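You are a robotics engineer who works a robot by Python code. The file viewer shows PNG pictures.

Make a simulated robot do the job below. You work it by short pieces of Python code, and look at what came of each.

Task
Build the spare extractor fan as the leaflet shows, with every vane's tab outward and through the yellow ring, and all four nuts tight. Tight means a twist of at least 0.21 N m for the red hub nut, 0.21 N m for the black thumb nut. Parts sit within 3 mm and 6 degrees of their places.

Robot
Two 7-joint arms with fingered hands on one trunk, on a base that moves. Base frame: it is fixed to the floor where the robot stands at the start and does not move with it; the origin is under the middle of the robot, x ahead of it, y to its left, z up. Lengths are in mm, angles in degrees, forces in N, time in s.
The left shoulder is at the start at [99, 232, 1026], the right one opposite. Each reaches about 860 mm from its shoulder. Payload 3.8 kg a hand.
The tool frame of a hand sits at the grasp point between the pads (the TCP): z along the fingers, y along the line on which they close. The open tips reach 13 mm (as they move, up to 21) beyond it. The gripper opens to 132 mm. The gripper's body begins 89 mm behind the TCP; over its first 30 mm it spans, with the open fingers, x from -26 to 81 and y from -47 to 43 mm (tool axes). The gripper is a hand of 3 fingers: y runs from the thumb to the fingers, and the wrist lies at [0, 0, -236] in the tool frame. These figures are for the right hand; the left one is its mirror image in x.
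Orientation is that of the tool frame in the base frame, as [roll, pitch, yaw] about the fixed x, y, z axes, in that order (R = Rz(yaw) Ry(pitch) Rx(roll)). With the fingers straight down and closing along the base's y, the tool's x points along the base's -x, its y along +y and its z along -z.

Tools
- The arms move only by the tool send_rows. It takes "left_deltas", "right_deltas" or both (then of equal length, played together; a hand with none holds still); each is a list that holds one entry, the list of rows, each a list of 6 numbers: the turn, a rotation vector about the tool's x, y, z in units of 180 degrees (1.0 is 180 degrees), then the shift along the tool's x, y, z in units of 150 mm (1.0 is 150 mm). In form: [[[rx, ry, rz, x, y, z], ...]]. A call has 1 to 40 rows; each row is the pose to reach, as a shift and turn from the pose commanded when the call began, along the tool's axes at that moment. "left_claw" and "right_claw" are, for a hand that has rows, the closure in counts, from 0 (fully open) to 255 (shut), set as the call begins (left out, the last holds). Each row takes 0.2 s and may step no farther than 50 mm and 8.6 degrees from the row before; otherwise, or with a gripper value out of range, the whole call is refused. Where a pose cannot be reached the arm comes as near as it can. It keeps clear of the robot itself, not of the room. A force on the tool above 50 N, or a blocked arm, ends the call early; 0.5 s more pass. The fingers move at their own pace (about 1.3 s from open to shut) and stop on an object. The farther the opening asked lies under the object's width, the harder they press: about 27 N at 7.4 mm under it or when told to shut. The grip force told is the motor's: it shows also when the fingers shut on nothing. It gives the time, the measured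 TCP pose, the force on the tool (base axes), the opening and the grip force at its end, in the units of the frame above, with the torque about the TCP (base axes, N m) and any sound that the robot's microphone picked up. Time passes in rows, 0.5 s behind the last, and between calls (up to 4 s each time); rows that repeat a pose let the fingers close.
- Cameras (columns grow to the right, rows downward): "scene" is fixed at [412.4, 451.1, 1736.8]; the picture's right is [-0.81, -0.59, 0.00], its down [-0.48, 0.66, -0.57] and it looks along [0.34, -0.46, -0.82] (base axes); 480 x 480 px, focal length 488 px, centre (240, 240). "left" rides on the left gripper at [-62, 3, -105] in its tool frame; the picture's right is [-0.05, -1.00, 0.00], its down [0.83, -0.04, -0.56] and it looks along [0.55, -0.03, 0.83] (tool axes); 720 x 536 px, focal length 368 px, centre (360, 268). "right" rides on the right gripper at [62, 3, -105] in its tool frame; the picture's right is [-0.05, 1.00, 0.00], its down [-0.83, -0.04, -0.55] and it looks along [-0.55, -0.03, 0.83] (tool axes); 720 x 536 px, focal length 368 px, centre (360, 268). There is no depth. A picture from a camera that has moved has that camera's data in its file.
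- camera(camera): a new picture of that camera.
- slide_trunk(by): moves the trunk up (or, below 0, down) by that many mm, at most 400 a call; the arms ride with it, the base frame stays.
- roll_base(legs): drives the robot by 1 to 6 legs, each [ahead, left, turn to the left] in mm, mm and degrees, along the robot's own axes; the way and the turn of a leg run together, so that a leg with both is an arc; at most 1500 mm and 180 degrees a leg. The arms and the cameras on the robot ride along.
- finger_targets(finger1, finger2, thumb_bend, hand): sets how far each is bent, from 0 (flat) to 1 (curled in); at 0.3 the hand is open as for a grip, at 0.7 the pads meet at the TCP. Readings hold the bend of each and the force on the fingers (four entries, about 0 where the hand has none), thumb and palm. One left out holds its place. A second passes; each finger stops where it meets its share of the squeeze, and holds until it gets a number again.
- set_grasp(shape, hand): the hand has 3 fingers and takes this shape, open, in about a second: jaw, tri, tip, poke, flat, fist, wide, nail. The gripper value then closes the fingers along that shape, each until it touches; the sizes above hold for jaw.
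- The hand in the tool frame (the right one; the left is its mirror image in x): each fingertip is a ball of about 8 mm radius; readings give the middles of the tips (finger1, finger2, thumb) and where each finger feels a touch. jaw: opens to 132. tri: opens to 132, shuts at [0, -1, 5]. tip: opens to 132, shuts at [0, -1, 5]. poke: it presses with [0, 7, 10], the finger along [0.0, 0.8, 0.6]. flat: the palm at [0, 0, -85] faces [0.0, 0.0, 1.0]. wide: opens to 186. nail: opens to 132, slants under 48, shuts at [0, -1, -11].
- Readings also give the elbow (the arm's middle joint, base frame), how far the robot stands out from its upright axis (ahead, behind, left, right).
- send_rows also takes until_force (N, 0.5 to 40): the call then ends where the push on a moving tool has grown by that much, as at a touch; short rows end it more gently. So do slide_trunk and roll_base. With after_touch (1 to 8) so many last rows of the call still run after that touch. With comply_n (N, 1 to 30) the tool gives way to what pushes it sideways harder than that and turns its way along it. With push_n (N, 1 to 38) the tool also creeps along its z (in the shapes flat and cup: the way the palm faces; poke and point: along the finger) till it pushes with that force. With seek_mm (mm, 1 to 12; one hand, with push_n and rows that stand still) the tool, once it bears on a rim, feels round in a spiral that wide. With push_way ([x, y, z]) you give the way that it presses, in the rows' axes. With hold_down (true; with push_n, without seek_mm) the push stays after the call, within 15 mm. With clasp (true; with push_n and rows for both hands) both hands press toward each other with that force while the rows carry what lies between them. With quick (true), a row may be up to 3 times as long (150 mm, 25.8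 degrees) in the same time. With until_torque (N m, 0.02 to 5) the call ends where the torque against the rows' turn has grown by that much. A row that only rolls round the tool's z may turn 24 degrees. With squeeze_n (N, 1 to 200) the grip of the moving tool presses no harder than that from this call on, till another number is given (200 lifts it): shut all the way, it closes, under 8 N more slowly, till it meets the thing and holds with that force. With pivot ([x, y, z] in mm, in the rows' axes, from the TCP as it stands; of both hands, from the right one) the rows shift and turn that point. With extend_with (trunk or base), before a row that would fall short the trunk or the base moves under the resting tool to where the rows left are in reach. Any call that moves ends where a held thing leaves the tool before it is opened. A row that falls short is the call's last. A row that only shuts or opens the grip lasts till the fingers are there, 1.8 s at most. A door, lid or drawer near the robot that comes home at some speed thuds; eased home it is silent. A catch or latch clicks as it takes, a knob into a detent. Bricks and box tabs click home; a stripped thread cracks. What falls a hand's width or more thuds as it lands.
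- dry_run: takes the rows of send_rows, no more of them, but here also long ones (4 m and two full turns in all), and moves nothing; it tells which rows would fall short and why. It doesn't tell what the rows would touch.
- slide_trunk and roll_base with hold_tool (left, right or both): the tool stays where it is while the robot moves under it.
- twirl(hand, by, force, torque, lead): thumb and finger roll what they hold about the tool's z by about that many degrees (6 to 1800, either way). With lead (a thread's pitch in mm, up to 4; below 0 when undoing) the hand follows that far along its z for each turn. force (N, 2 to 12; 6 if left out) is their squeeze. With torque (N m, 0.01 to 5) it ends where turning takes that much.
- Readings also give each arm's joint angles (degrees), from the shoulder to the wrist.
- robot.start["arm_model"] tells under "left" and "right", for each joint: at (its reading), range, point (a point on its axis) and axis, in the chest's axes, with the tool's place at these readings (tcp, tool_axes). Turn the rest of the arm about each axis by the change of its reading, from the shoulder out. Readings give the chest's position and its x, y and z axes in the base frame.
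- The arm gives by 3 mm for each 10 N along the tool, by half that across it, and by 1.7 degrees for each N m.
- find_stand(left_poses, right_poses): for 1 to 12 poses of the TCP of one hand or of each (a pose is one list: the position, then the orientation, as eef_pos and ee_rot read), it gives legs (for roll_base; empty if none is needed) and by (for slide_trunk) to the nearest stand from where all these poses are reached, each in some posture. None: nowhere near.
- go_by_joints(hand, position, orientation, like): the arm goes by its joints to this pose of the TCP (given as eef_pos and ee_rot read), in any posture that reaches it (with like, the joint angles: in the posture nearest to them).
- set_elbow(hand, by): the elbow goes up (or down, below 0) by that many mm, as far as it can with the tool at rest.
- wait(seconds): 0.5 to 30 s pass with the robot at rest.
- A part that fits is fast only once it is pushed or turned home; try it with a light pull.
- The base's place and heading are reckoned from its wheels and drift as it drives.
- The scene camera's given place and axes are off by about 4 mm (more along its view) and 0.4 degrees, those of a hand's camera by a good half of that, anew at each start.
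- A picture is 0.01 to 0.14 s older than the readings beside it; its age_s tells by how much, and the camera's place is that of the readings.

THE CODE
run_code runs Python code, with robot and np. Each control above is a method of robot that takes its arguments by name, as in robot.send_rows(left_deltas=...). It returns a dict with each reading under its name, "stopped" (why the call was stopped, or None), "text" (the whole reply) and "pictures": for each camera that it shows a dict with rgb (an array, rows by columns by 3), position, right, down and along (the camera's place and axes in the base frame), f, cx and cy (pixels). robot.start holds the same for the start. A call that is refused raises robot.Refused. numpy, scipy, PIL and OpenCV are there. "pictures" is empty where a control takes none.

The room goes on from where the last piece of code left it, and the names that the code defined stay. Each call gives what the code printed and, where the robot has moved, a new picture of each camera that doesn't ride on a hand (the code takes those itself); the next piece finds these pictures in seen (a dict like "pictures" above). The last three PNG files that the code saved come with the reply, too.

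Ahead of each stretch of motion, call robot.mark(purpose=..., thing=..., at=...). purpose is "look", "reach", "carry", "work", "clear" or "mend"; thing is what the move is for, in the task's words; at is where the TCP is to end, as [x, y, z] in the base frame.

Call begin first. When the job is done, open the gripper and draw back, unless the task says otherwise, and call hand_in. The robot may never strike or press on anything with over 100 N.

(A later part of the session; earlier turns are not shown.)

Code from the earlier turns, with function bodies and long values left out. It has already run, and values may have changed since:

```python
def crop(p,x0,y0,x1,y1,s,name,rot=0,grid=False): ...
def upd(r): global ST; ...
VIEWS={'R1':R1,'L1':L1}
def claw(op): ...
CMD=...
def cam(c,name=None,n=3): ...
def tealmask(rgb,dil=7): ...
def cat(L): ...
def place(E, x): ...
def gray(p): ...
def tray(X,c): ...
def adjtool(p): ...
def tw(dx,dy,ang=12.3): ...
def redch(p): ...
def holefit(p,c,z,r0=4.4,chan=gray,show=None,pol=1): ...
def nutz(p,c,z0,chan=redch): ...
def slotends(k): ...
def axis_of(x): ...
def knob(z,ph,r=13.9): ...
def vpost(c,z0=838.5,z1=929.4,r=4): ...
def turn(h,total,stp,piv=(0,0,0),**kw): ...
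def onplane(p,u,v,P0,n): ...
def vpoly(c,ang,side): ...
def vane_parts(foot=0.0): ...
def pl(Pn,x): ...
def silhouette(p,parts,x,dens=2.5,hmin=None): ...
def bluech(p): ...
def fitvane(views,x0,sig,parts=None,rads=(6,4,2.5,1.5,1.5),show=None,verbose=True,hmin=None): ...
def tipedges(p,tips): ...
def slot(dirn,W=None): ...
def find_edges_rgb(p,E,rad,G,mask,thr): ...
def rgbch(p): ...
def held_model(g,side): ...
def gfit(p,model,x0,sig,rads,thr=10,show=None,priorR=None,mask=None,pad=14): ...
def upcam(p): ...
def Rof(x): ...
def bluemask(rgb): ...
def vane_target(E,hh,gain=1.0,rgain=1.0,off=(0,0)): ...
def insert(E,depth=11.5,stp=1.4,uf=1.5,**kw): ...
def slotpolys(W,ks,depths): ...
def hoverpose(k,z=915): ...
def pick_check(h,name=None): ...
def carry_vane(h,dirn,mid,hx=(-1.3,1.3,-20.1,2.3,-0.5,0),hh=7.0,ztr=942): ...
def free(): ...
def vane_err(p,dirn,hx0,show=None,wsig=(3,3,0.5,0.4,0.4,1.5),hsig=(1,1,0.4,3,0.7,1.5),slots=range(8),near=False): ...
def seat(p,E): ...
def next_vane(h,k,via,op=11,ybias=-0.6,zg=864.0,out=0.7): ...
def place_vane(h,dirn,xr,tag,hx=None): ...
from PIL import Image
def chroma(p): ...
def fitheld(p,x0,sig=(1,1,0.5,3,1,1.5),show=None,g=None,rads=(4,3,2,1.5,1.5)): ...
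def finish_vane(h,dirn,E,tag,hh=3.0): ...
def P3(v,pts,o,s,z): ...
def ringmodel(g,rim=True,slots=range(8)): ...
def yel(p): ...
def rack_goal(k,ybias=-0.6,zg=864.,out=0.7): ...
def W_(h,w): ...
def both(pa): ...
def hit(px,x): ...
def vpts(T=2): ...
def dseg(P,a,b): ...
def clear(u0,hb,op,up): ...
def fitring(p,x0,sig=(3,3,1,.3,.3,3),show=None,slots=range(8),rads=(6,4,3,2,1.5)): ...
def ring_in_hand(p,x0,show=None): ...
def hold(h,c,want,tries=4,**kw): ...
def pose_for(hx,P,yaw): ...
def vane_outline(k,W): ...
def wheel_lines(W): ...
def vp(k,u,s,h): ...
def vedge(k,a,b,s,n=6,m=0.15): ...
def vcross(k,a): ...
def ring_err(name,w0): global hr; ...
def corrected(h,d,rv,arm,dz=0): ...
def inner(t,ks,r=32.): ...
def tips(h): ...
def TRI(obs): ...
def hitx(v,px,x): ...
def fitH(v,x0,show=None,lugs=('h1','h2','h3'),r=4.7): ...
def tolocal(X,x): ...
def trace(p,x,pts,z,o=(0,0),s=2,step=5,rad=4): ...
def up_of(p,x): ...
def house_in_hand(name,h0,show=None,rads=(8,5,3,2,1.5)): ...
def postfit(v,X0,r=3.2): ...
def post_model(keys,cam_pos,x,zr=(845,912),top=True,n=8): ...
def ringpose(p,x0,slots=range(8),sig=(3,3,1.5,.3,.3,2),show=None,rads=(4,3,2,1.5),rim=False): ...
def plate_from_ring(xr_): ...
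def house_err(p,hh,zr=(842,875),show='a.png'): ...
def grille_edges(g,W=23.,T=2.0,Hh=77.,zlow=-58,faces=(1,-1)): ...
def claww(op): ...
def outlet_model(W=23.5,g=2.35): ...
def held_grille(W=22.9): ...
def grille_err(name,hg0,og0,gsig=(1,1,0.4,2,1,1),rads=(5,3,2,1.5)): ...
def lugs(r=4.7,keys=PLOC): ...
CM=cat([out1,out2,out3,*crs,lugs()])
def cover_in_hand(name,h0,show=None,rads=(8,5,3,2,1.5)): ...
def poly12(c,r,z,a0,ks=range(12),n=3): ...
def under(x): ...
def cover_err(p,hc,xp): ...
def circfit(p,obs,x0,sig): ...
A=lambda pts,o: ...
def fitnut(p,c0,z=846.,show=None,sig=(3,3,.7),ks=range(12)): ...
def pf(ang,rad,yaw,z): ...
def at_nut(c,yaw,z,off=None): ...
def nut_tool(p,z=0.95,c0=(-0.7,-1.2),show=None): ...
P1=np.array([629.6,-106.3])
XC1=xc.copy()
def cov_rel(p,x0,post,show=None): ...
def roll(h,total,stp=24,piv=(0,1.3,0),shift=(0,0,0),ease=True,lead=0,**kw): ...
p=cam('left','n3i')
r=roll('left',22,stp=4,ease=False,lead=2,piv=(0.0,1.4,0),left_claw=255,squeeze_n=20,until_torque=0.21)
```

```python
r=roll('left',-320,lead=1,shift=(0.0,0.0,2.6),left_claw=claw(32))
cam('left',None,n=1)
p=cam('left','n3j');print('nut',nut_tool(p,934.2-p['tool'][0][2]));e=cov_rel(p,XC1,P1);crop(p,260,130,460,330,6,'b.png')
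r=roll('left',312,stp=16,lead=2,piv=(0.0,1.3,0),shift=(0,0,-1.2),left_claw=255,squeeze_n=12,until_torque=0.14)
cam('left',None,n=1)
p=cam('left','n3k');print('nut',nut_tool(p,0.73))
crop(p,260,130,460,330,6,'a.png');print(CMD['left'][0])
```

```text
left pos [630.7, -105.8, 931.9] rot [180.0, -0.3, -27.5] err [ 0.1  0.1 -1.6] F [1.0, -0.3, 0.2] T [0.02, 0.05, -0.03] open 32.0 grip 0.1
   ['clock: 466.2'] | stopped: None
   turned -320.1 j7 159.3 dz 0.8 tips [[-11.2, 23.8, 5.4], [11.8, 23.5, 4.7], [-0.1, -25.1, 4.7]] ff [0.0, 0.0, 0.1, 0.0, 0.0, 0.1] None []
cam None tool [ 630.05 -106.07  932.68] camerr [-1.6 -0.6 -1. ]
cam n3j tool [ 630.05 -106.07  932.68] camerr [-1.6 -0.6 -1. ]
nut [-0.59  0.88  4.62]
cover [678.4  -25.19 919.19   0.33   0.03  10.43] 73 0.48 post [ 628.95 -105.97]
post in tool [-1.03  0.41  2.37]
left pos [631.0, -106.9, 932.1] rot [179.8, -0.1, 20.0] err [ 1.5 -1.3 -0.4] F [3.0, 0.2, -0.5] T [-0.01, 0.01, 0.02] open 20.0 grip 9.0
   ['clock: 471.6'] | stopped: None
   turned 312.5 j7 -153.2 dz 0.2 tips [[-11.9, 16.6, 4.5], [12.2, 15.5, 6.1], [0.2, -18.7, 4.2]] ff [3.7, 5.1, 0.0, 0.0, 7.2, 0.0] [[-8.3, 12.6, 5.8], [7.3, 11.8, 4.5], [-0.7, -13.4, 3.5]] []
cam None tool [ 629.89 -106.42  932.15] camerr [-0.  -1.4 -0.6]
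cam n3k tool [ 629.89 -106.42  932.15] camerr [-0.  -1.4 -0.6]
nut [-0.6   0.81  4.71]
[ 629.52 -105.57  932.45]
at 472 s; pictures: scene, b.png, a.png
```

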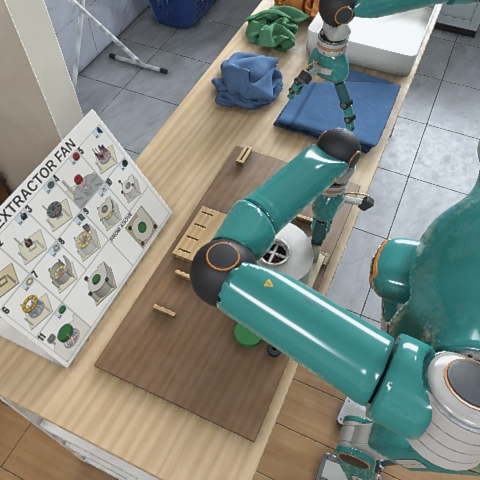

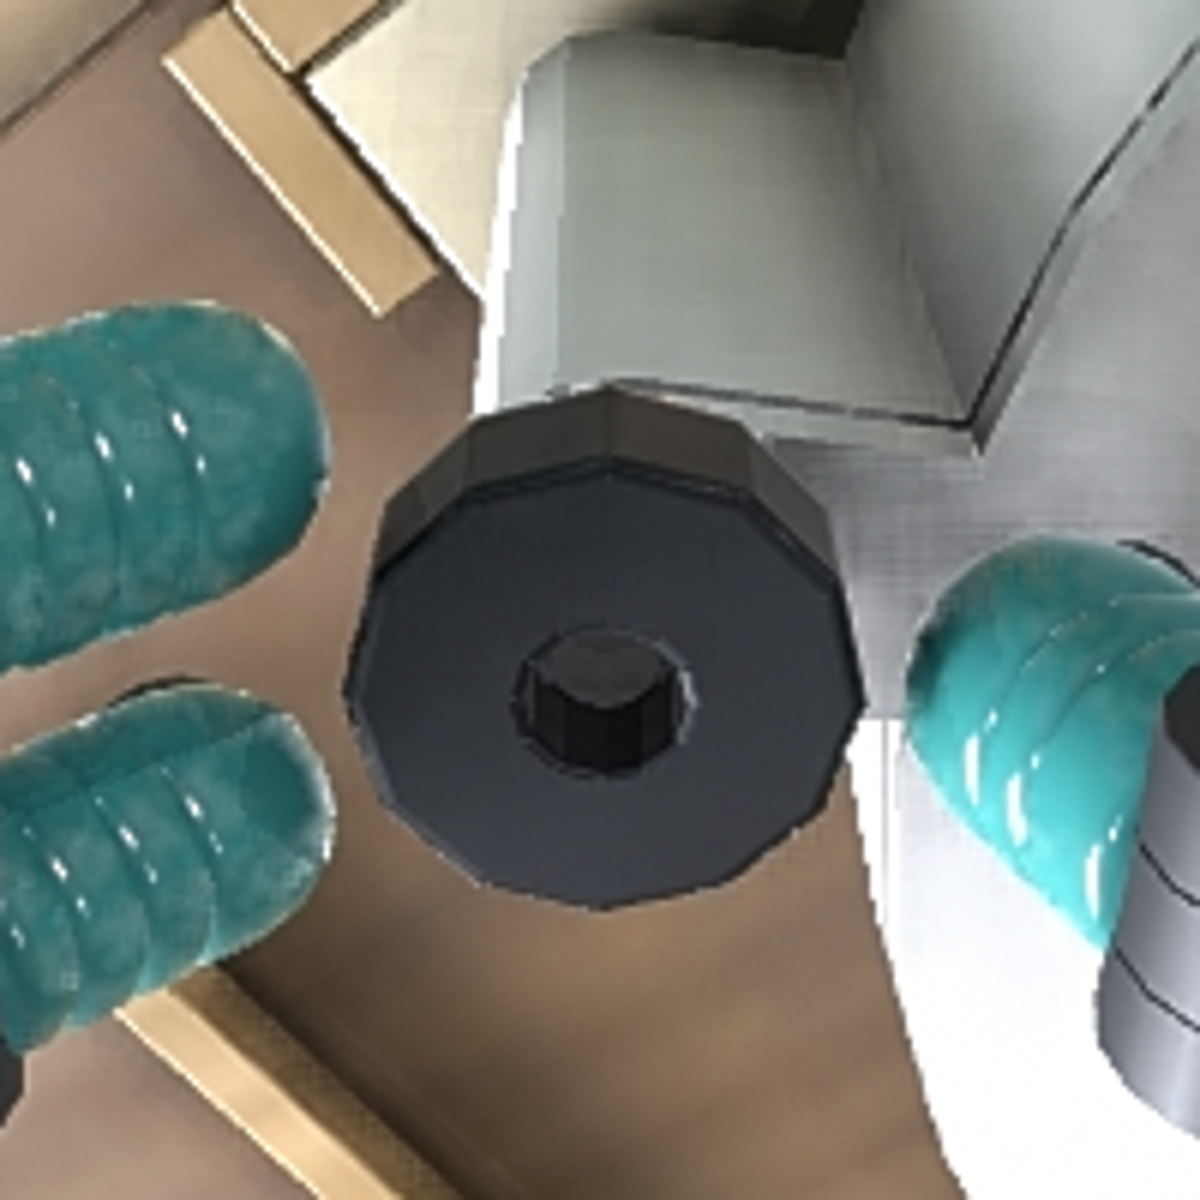

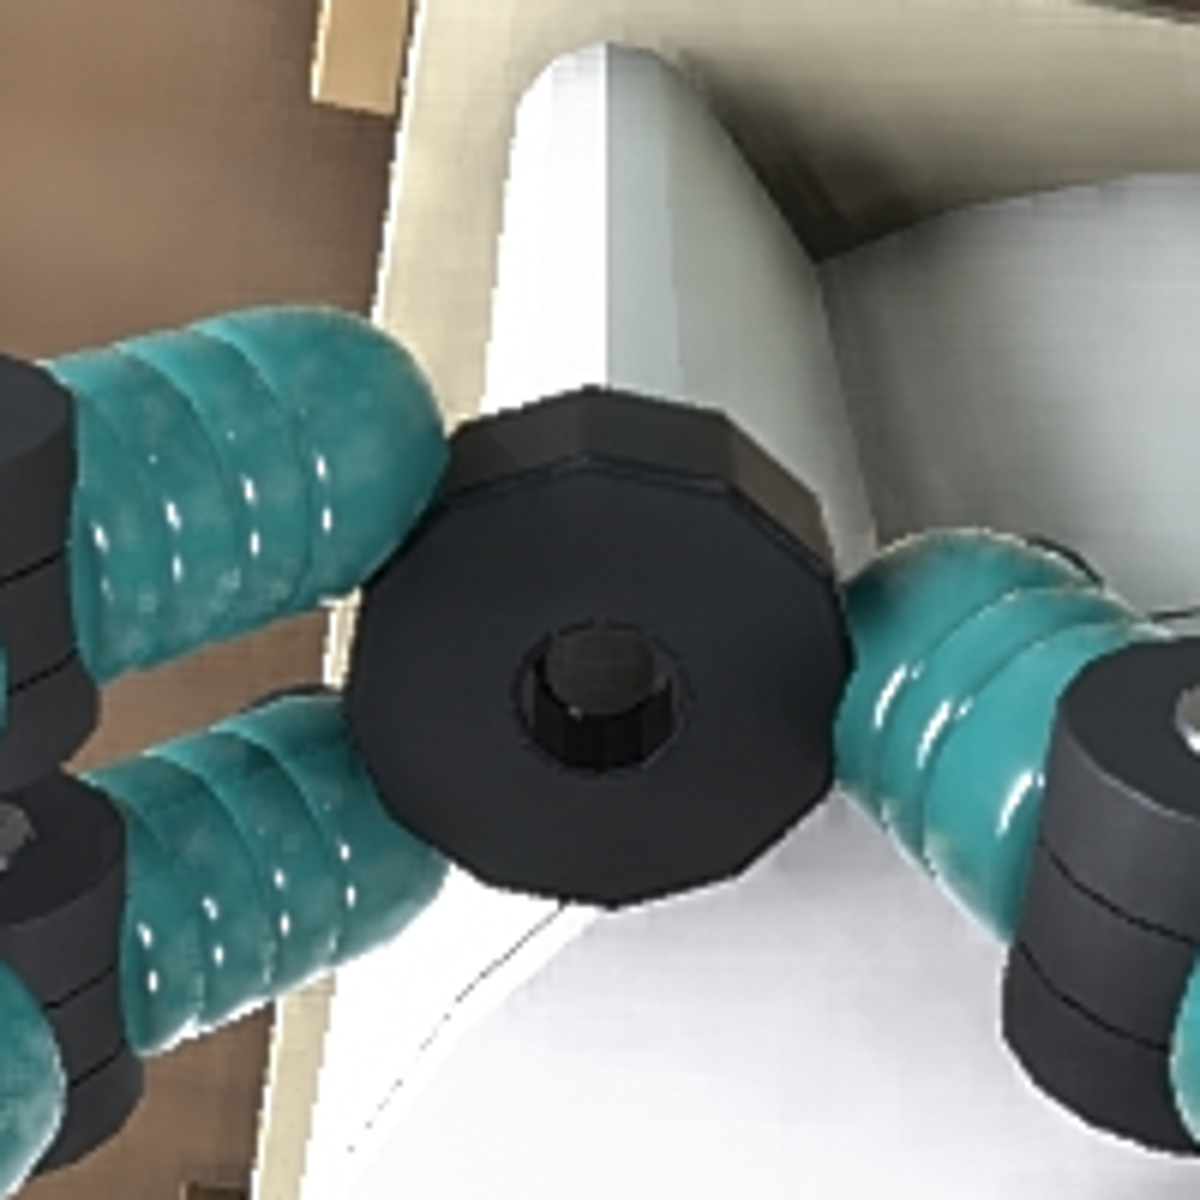

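```python
Image.fromarray(p['rgb']).resize((1440,1072),Image.BICUBIC).save('a.png')
Image.fromarray(VIEWS['n3j']['rgb']).resize((1440,1072),Image.BICUBIC).save('b.png')
xc,info=gfit(p,lambda x:place(CM,x),XC1,(3,3,3,1,1,2),(6,3,2,1.5),show='c.png',mask=tealmask(p['rgb'],3));print(xc,info)
```

```text
[679.32 -26.62 919.35  -0.19  -0.02  10.51] {'n': 95, 'N': 143, 'mad': 0.19, 'sd': array([0.07, 0.1 , 0.1 , 0.12, 0.06, 0.1 ])}
at 472 s; pictures: a.png, b.png, c.png
```

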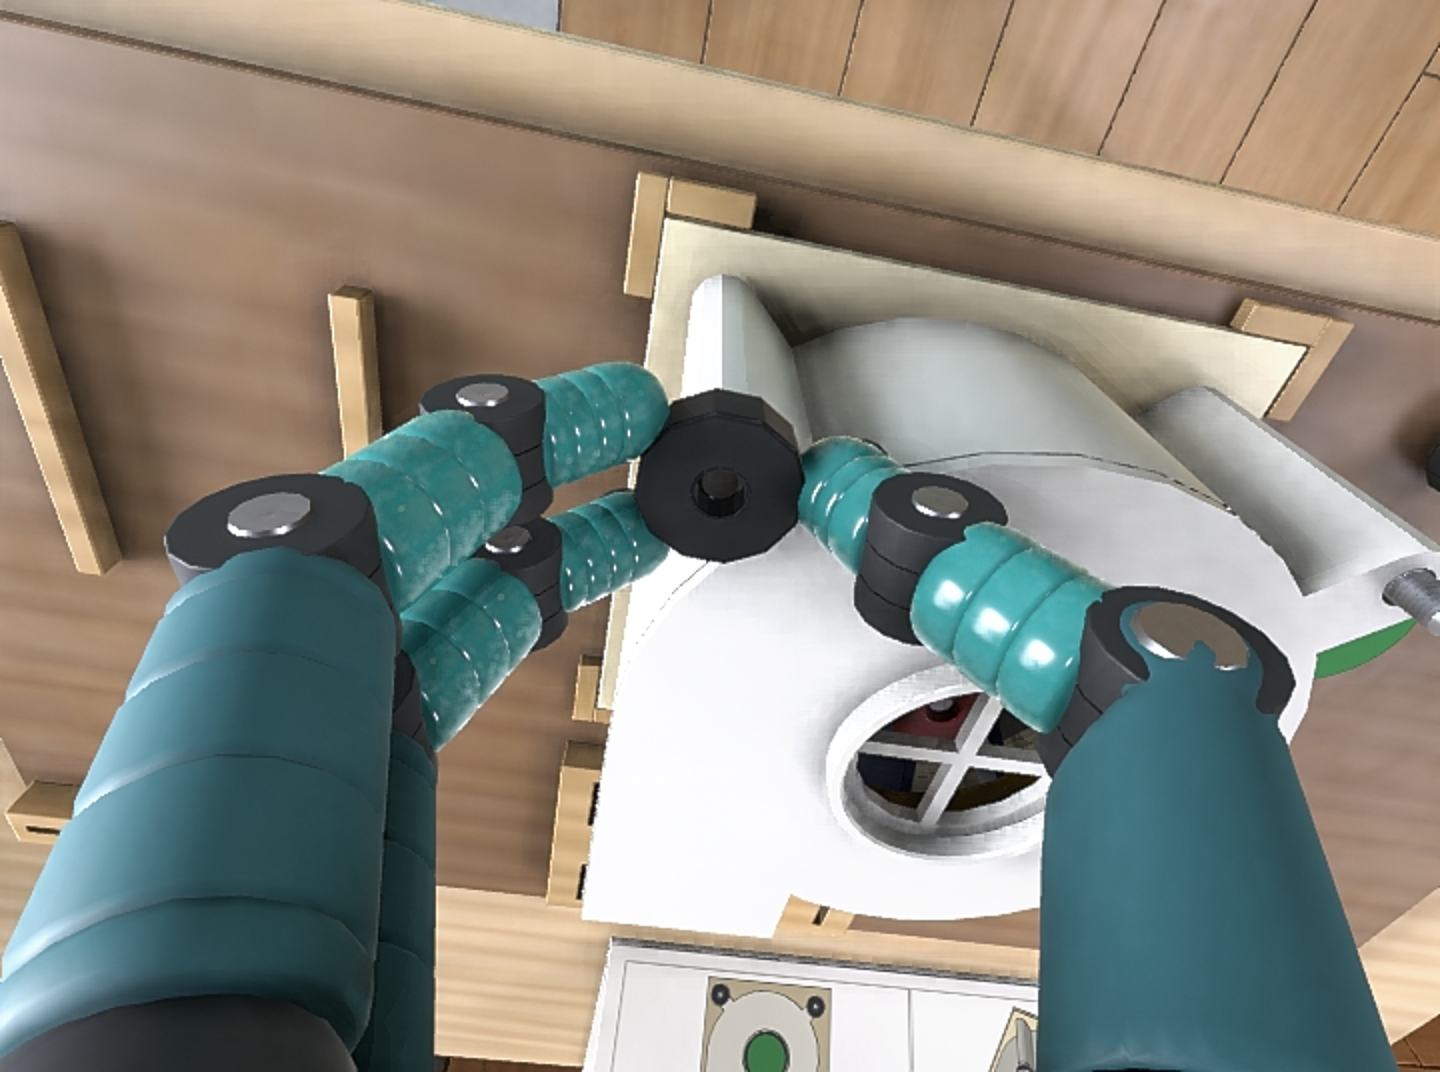

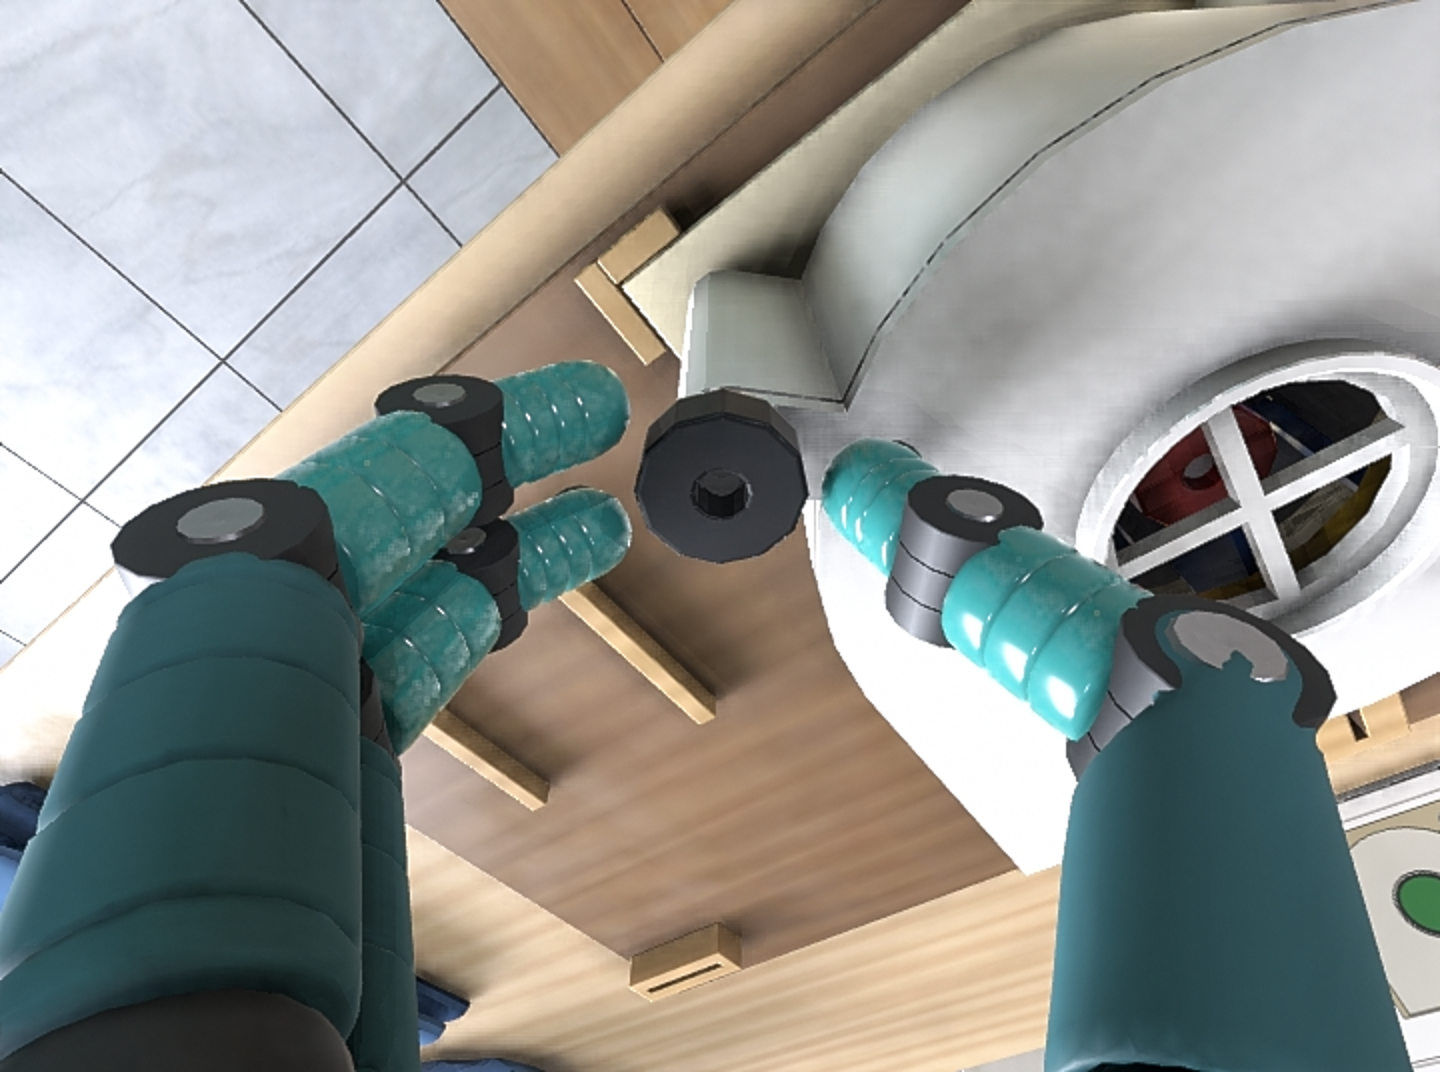

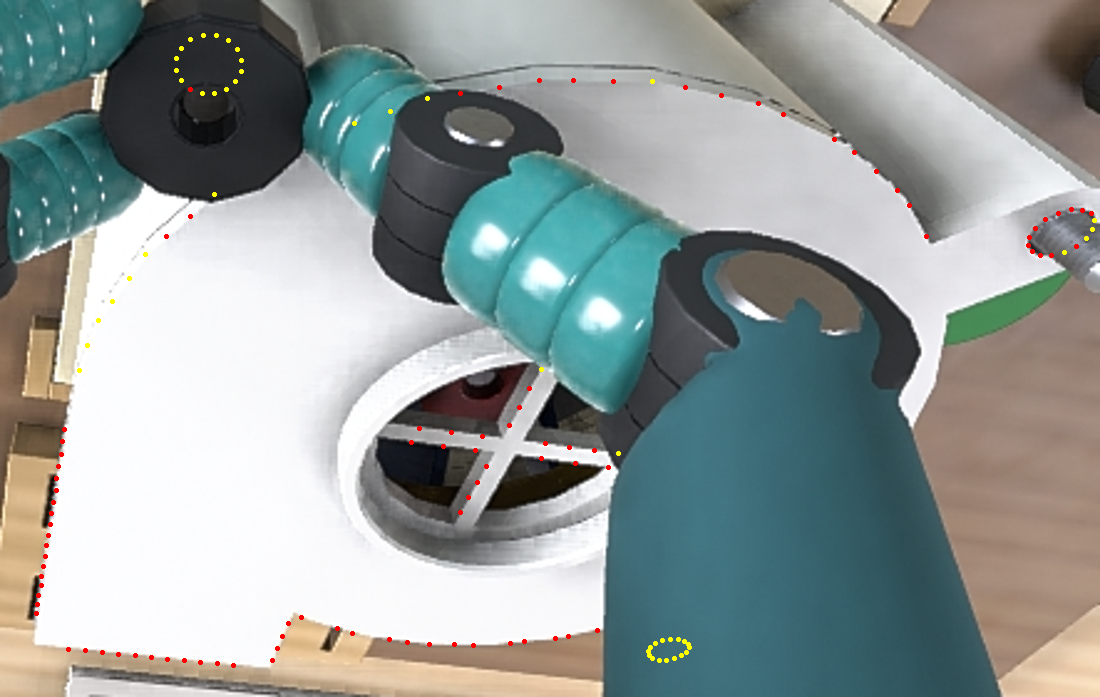

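```python
r=roll('left',-312,lead=1,shift=(0.3,0.0,0.8),left_claw=claw(32))
r=roll('left',300,stp=14,lead=2,piv=(0.0,1.3,0),shift=(0,0,-1.0),left_claw=255,squeeze_n=14,until_torque=0.14)
cam('left',None,n=1)
p=cam('left','n3l');print('nut',nut_tool(p,0.73))
crop(p,260,130,460,330,6,'a.png');print(CMD['left'][0])
```

```text
left pos [631.1, -105.9, 934.0] rot [180.0, -0.1, -27.6] err [ 0.2 -0.3  0.7] F [1.0, -0.7, 0.2] T [0.04, 0.0, 0.02] open 32.3 grip 0.2
   ['clock: 475.8'] | stopped: None
   turned -312.2 j7 159.0 dz 1.9 tips [[-11.9, 24.2, 5.1], [11.3, 24.1, 5.4], [0.2, -26.4, 4.0]] ff [0.1, 0.1, 0.0, 0.1, 0.0, 0.0] None []
left pos [630.1, -105.1, 931.3] rot [179.9, -0.1, 39.4] err [ 0.1 -0.  -0.5] F [-0.3, 0.5, 1.4] T [0.02, -0.02, 0.09] open 17.7 grip 14.2
   ['clock: 482.2', 'stopped in row 25 (left hand): the torque grew by the amount asked; the commanded pose is now the measured one'] | stopped: stopped in row 25 (left hand): the torque grew by the amount asked; the commanded pose is now the measured one
   turned 292.8 j7 -133.8 dz -2.7 tips [[-11.8, 16.2, 5.5], [11.3, 13.0, 4.0], [0.1, -16.1, 2.6]] ff [6.9, 6.3, 0.0, 0.1, 11.4, 0.0] [[-8.8, 13.1, 5.3], [7.6, 10.8, 3.8], [0.2, -12.2, 3.1]] []
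cam None tool [ 629.67 -105.05  931.75] camerr [-1.   0.1  0.3]
cam n3l tool [ 629.67 -105.05  931.75] camerr [-1.   0.1  0.3]
nut [-2.16  1.5   4.66]
[ 630.04 -105.09  931.76]
at 482 s; pictures: scene, a.png
```

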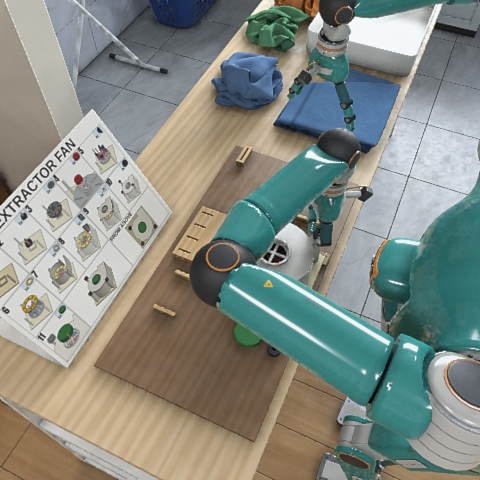

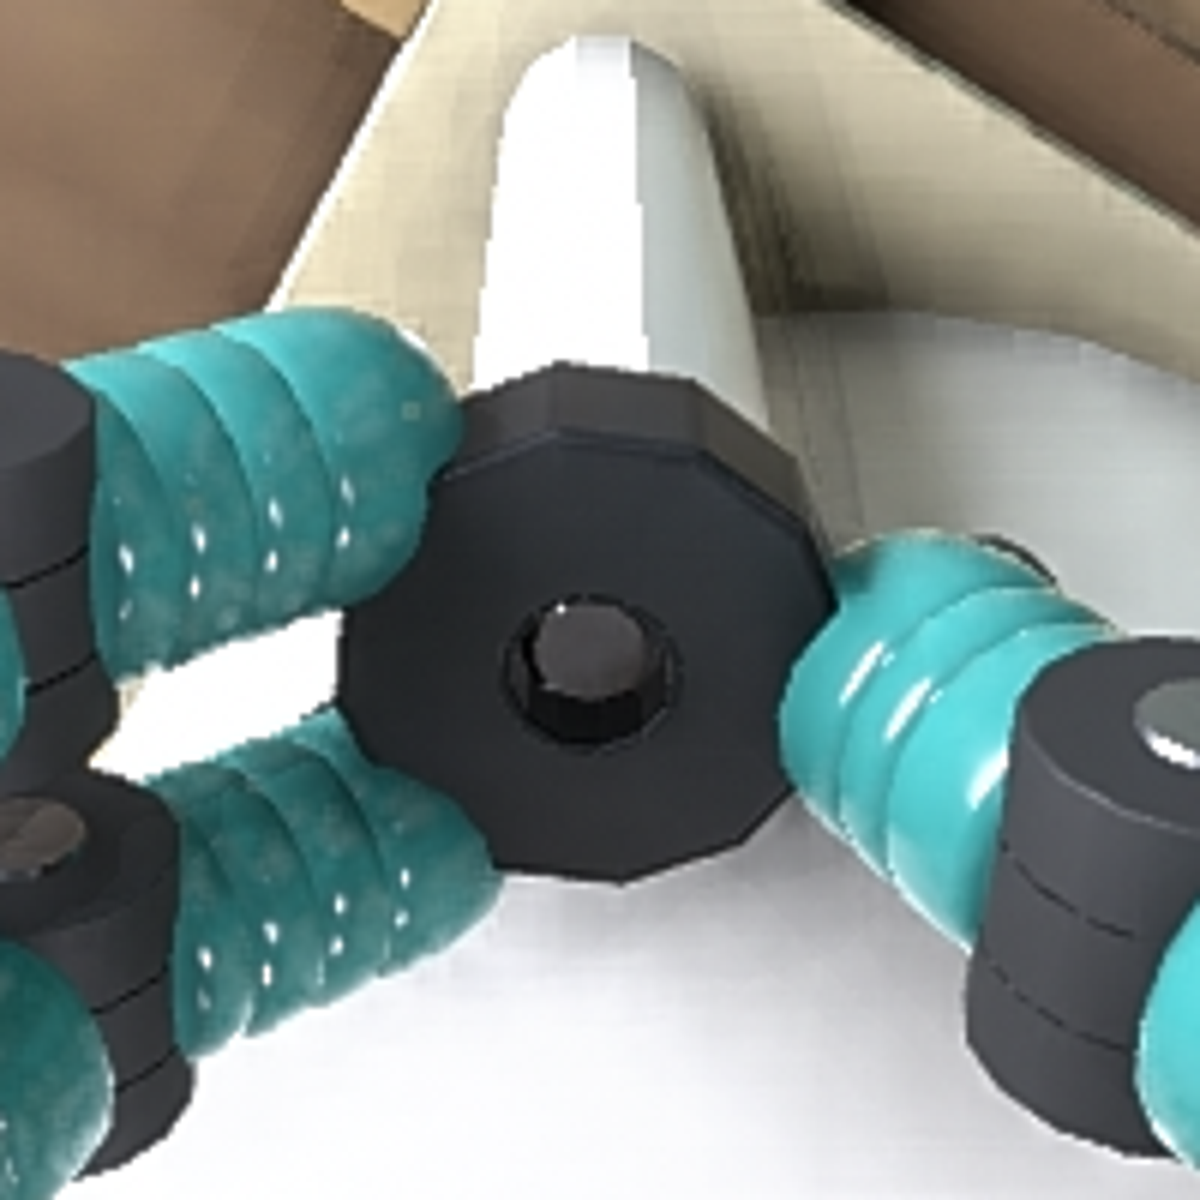

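```python
crop(VIEWS['L31'],260,130,460,330,5,'a.png');crop(VIEWS['L30'],260,130,460,330,5,'b.png')
Image.fromarray(p['rgb']).resize((1440,1072),Image.BICUBIC).save('c.png')
xc,info=gfit(p,lambda x:place(CM,x),XC1,(3,3,3,1,1,2),(6,3,2,1.5),mask=tealmask(p['rgb'],3));print(xc,info)
print(r['text'][:900])
```

```text
[680.76 -24.83 917.36   0.13  -0.72   9.69] {'n': 67, 'N': 143, 'mad': 0.16, 'sd': array([0.31, 0.38, 0.4 , 0.11, 0.16, 0.19])}
clock: 482.2
left_eef_pos: [630.1, -105.1, 931.3]
left_ee_rot: [179.9, -0.1, 39.4]
left_wrist_force: [-0.3, 0.5, 1.4]
left_torque: [0.02, -0.02, 0.09]
left_opening: 17.7
left_finger_force: 14.2
left_shape: tip
left_bend: [0.65, 0.67, 0.64]
left_finger forces: [6.9, 6.3, 0.0, 0.1, 11.4, 0.0]
left_fingertips: [[-11.8, 16.2, 5.5], [11.3, 13.0, 4.0], [0.1, -16.1, 2.6]]
left_touch: [[-8.8, 13.1, 5.3], [7.6, 10.8, 3.8], [0.2, -12.2, 3.1]]
left_joint angles: [104.5, 19.5, -73.8, 104.5, -90.3, 89.6, -133.8]
left_elbow: [635.0, 193.6, 1168.5]
right_eef_pos: [781.0, -339.4, 1021.2]
right_ee_rot: [-179.9, 0.1, 81.9]
right_wrist_force: [0.6, -0.3, 0.0]
right_torque: [0.01, 0.01, 0.01]
right_opening: 136.7
right_finger_force: 0.1
right_shape: wide
right_bend: [0.26, 0.26, 0.26]
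right_finger forces: [0.0, 0.0, 0.0, 0.0, 0.1, 0.1]
right_fingertips: [[12.1, 78.1, 3.5], [-12.1, 77.7, 3.0], [-0.2, -80.1,
at 482 s; pictures: a.png, b.png, c.png
```

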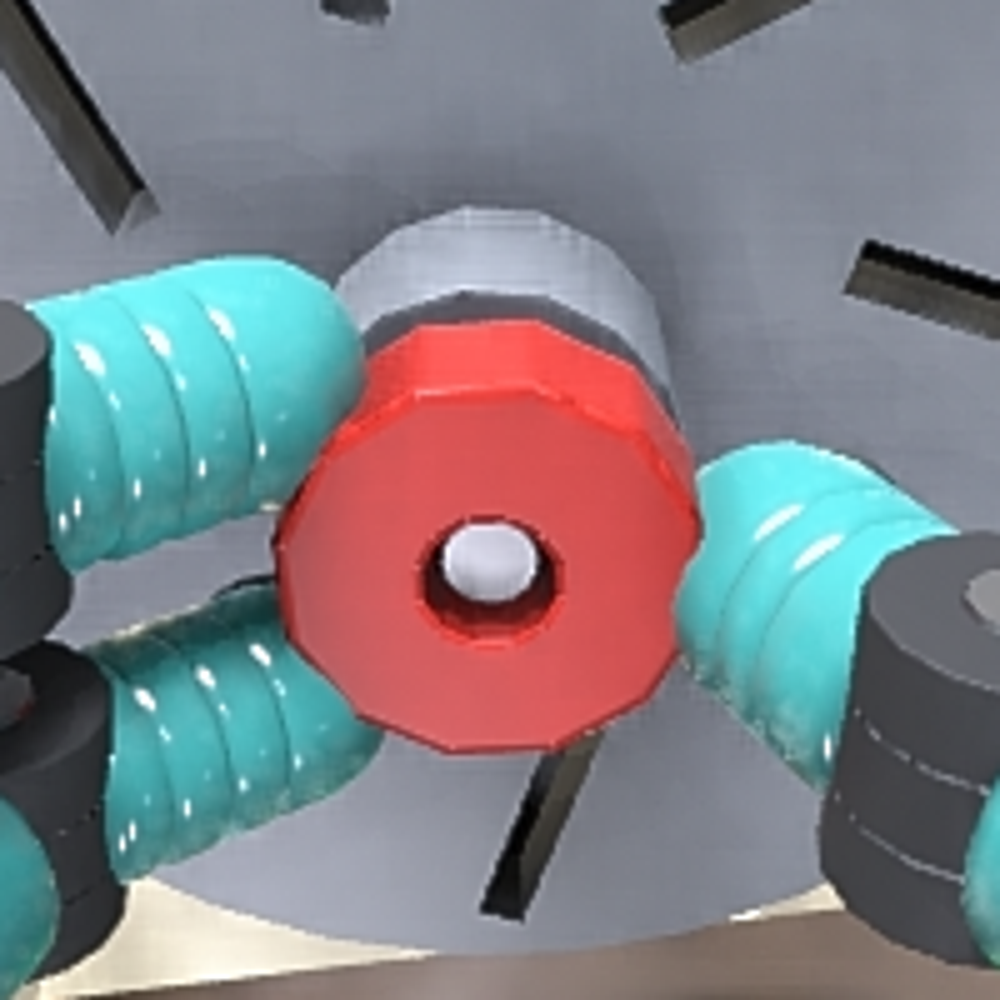

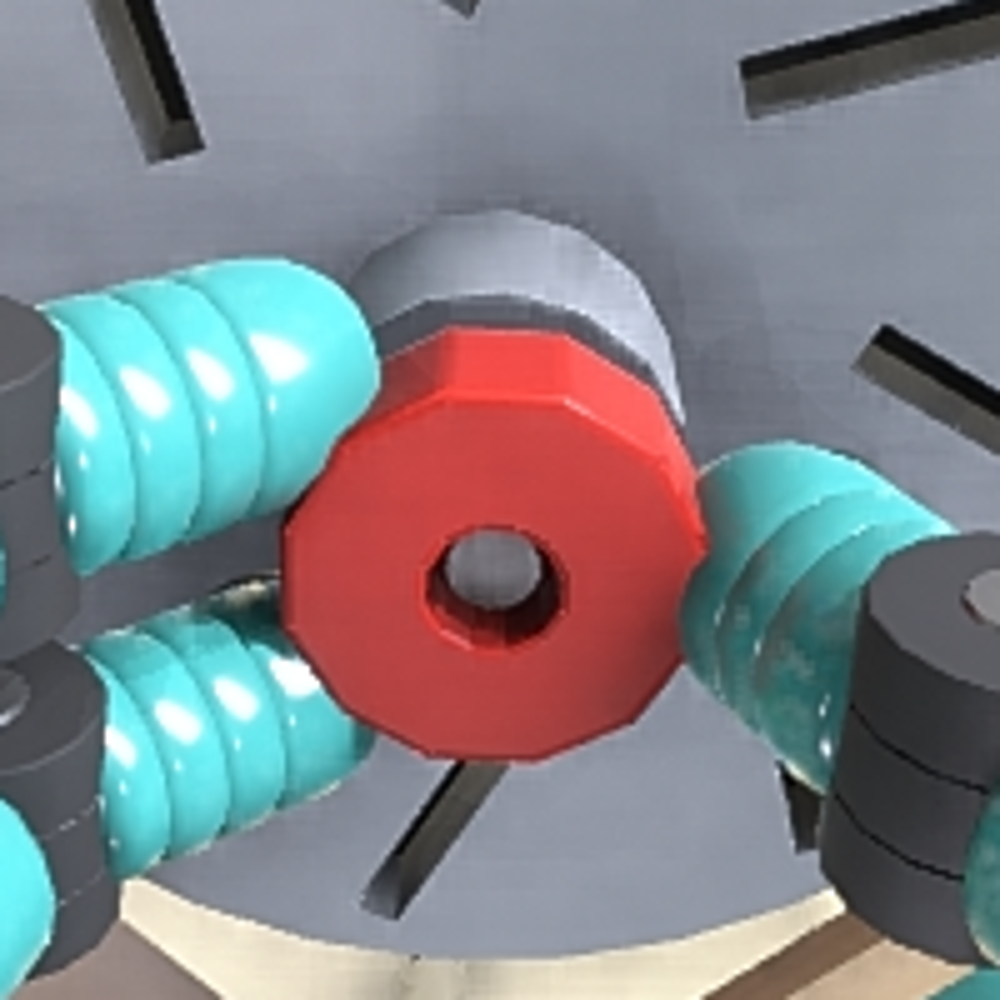

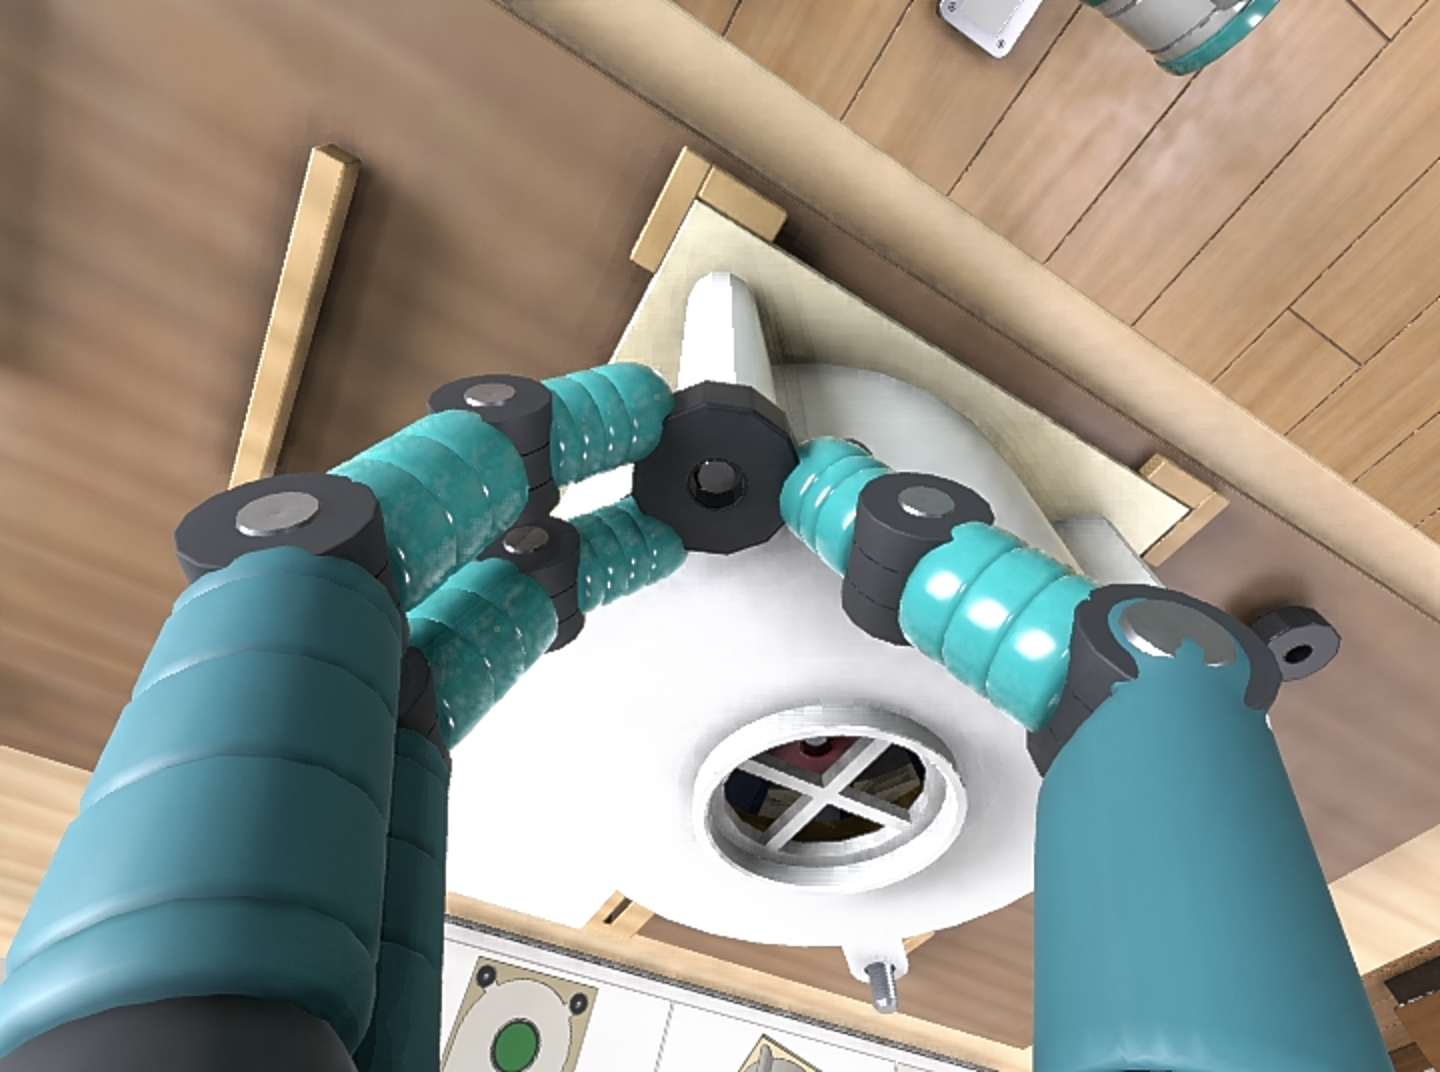

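```python
r=roll('left',28,stp=3.5,ease=False,lead=2,piv=(-0.8,1.4,0),left_claw=255,squeeze_n=20,push_n=2,until_torque=0.19)
cam('left',None,n=1)
p=cam('left','n3m');print('nut',nut_tool(p,0.73))
crop(p,260,130,460,330,6,'a.png')
```

```text
left pos [631.9, -103.9, 931.6] rot [179.7, 0.0, 20.4] err [ 1.1  0.7 -0.3] F [0.9, 0.0, 0.3] T [-0.03, -0.01, 0.24] open 17.8 grip 20.6
   ['clock: 485.7', 'stopped in row 9 (left hand): the torque grew by the amount asked; the commanded pose is now the measured one'] | stopped: stopped in row 9 (left hand): the torque grew by the amount asked; the commanded pose is now the measured one
   turned 18.9 j7 -152.7 dz 0.3 tips [[-11.8, 16.2, 5.5], [12.4, 11.5, 4.4], [0.2, -16.3, 3.6]] ff [11.6, 10.6, 0.0, 0.0, 17.9, 0.1] [[-9.2, 12.5, 5.8], [8.6, 9.3, 3.8], [0.4, -12.4, 2.4]] []
cam None tool [ 630.88 -104.94  931.29] camerr [-0.6 -1.5 -1.4]
cam n3m tool [ 630.88 -104.94  931.29] camerr [-0.6 -1.5 -1.4]
nut [-2.56  1.72  4.72]
at 486 s; pictures: scene, a.png
```

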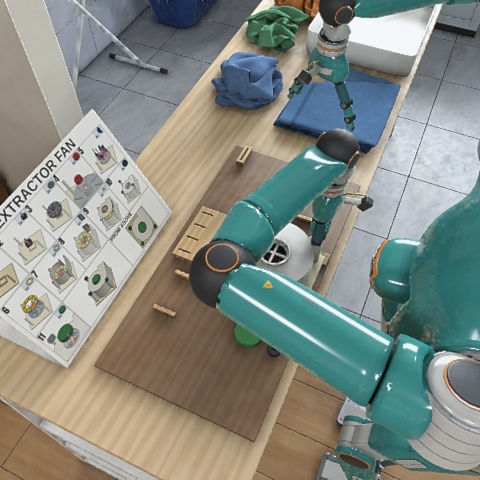

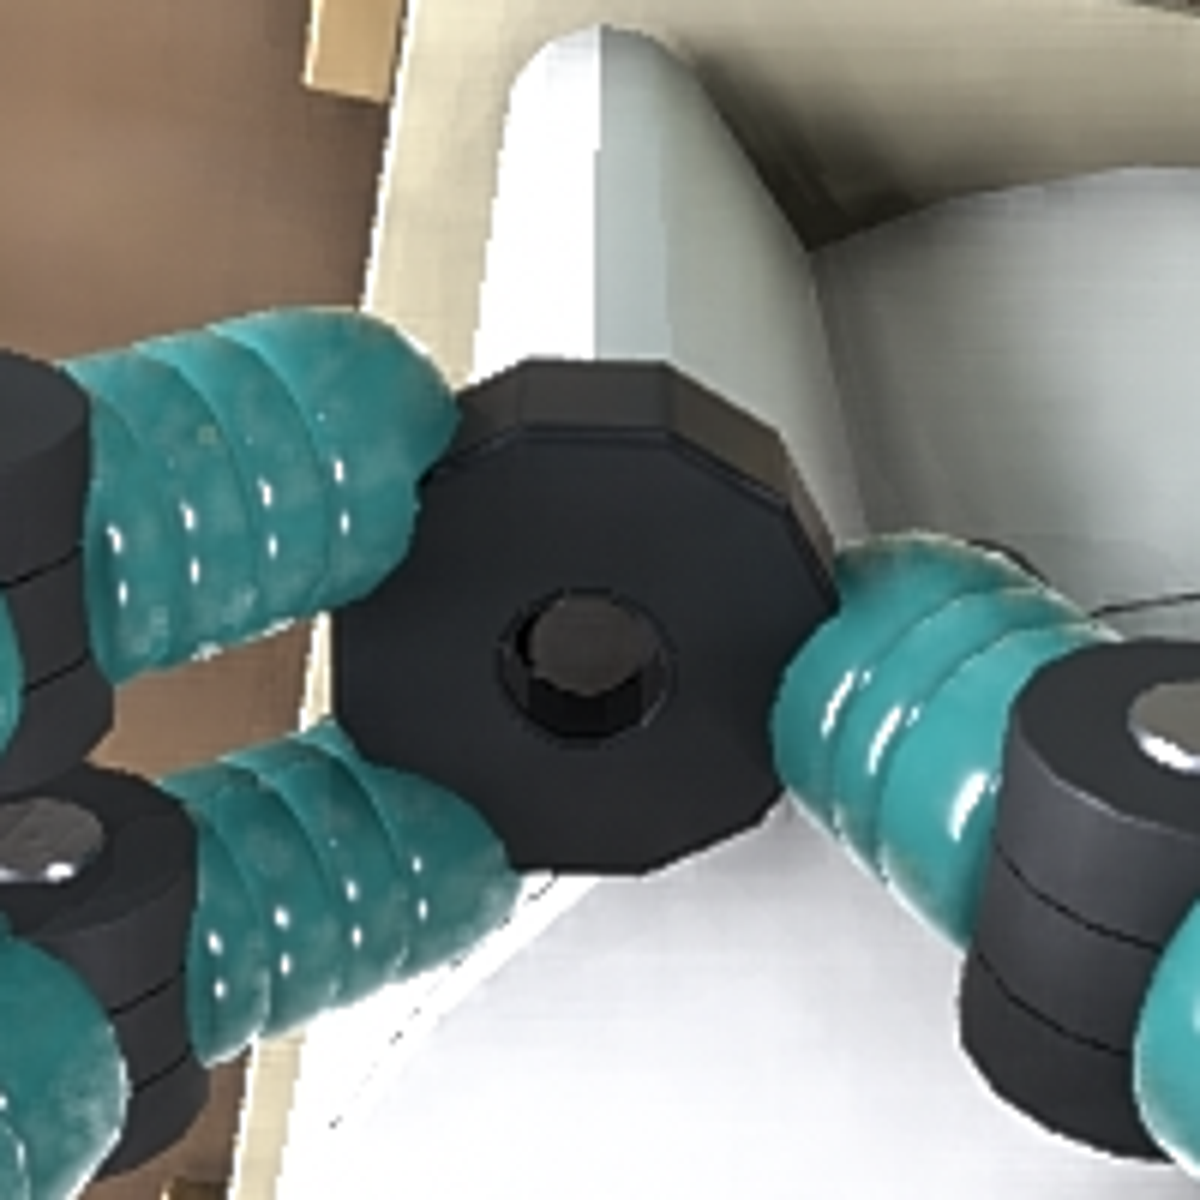

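```python
x=robot.camera(camera='left');print([k for k in x.keys()]);print(x['text'][:400])
ts=[]
for i in range(3):
    r=upd(robot.wait(seconds=0.5));ts.append(r['left_torque']);print(r['left_torque'],r['left_mean force'],r['right_torque'])
```

```text
['stopped', 'text', 'taken', 'pictures']
taken
[-0.05, -0.03, 0.24] [0.63, 0.78, 0.29] [0.01, 0.0, -0.03]
[-0.04, 0.03, 0.19] [0.23, 0.43, 0.17] [-0.01, 0.01, 0.02]
[-0.02, 0.01, 0.26] [0.33, -0.01, 0.65] [-0.02, 0.0, 0.0]
at 487 s; pictures: scene
```

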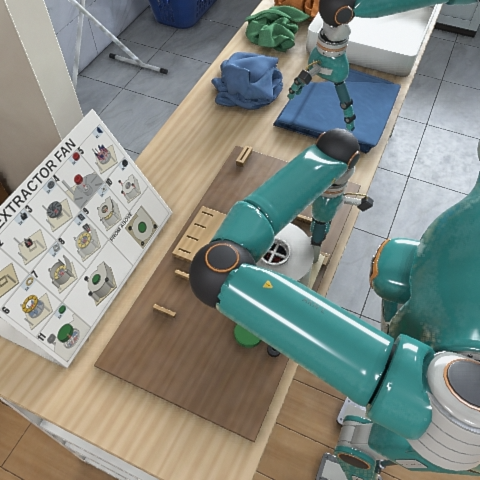

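```python
r=roll('left',10,stp=2.5,ease=False,piv=(-1.0,1.5,0),until_torque=0.08)
cam('left',None,n=1)
p=cam('left','n3n');print('nut',nut_tool(p,0.73))
crop(p,260,130,460,330,6,'a.png')
```

```text
left pos [632.1, -103.9, 931.6] rot [179.5, -0.1, 16.9] err [0.9 0.8 0.2] F [0.0, 0.5, -0.8] T [-0.03, -0.01, 0.25] open 17.4 grip 20.8
   ['clock: 488.2', 'stopped in row 3 (left hand): the torque grew by the amount asked; the commanded pose is now the measured one'] | stopped: stopped in row 3 (left hand): the torque grew by the amount asked; the commanded pose is now the measured one
   turned 3.6 j7 -156.4 dz 0.0 tips [[-11.7, 16.9, 4.2], [12.4, 11.5, 4.4], [0.2, -16.3, 3.6]] ff [12.2, 10.2, 0.1, 0.0, 17.8, 0.0] [[-10.1, 12.5, 4.9], [7.8, 10.0, 4.1], [0.1, -11.9, 2.6]] []
cam None tool [ 631.26 -104.6   931.33] camerr [-0.4 -0.3 -0.3]
cam n3n tool [ 631.26 -104.6   931.33] camerr [-0.4 -0.3 -0.3]
nut [-2.27  1.96  4.4 ]
at 488 s; pictures: scene, a.png
```

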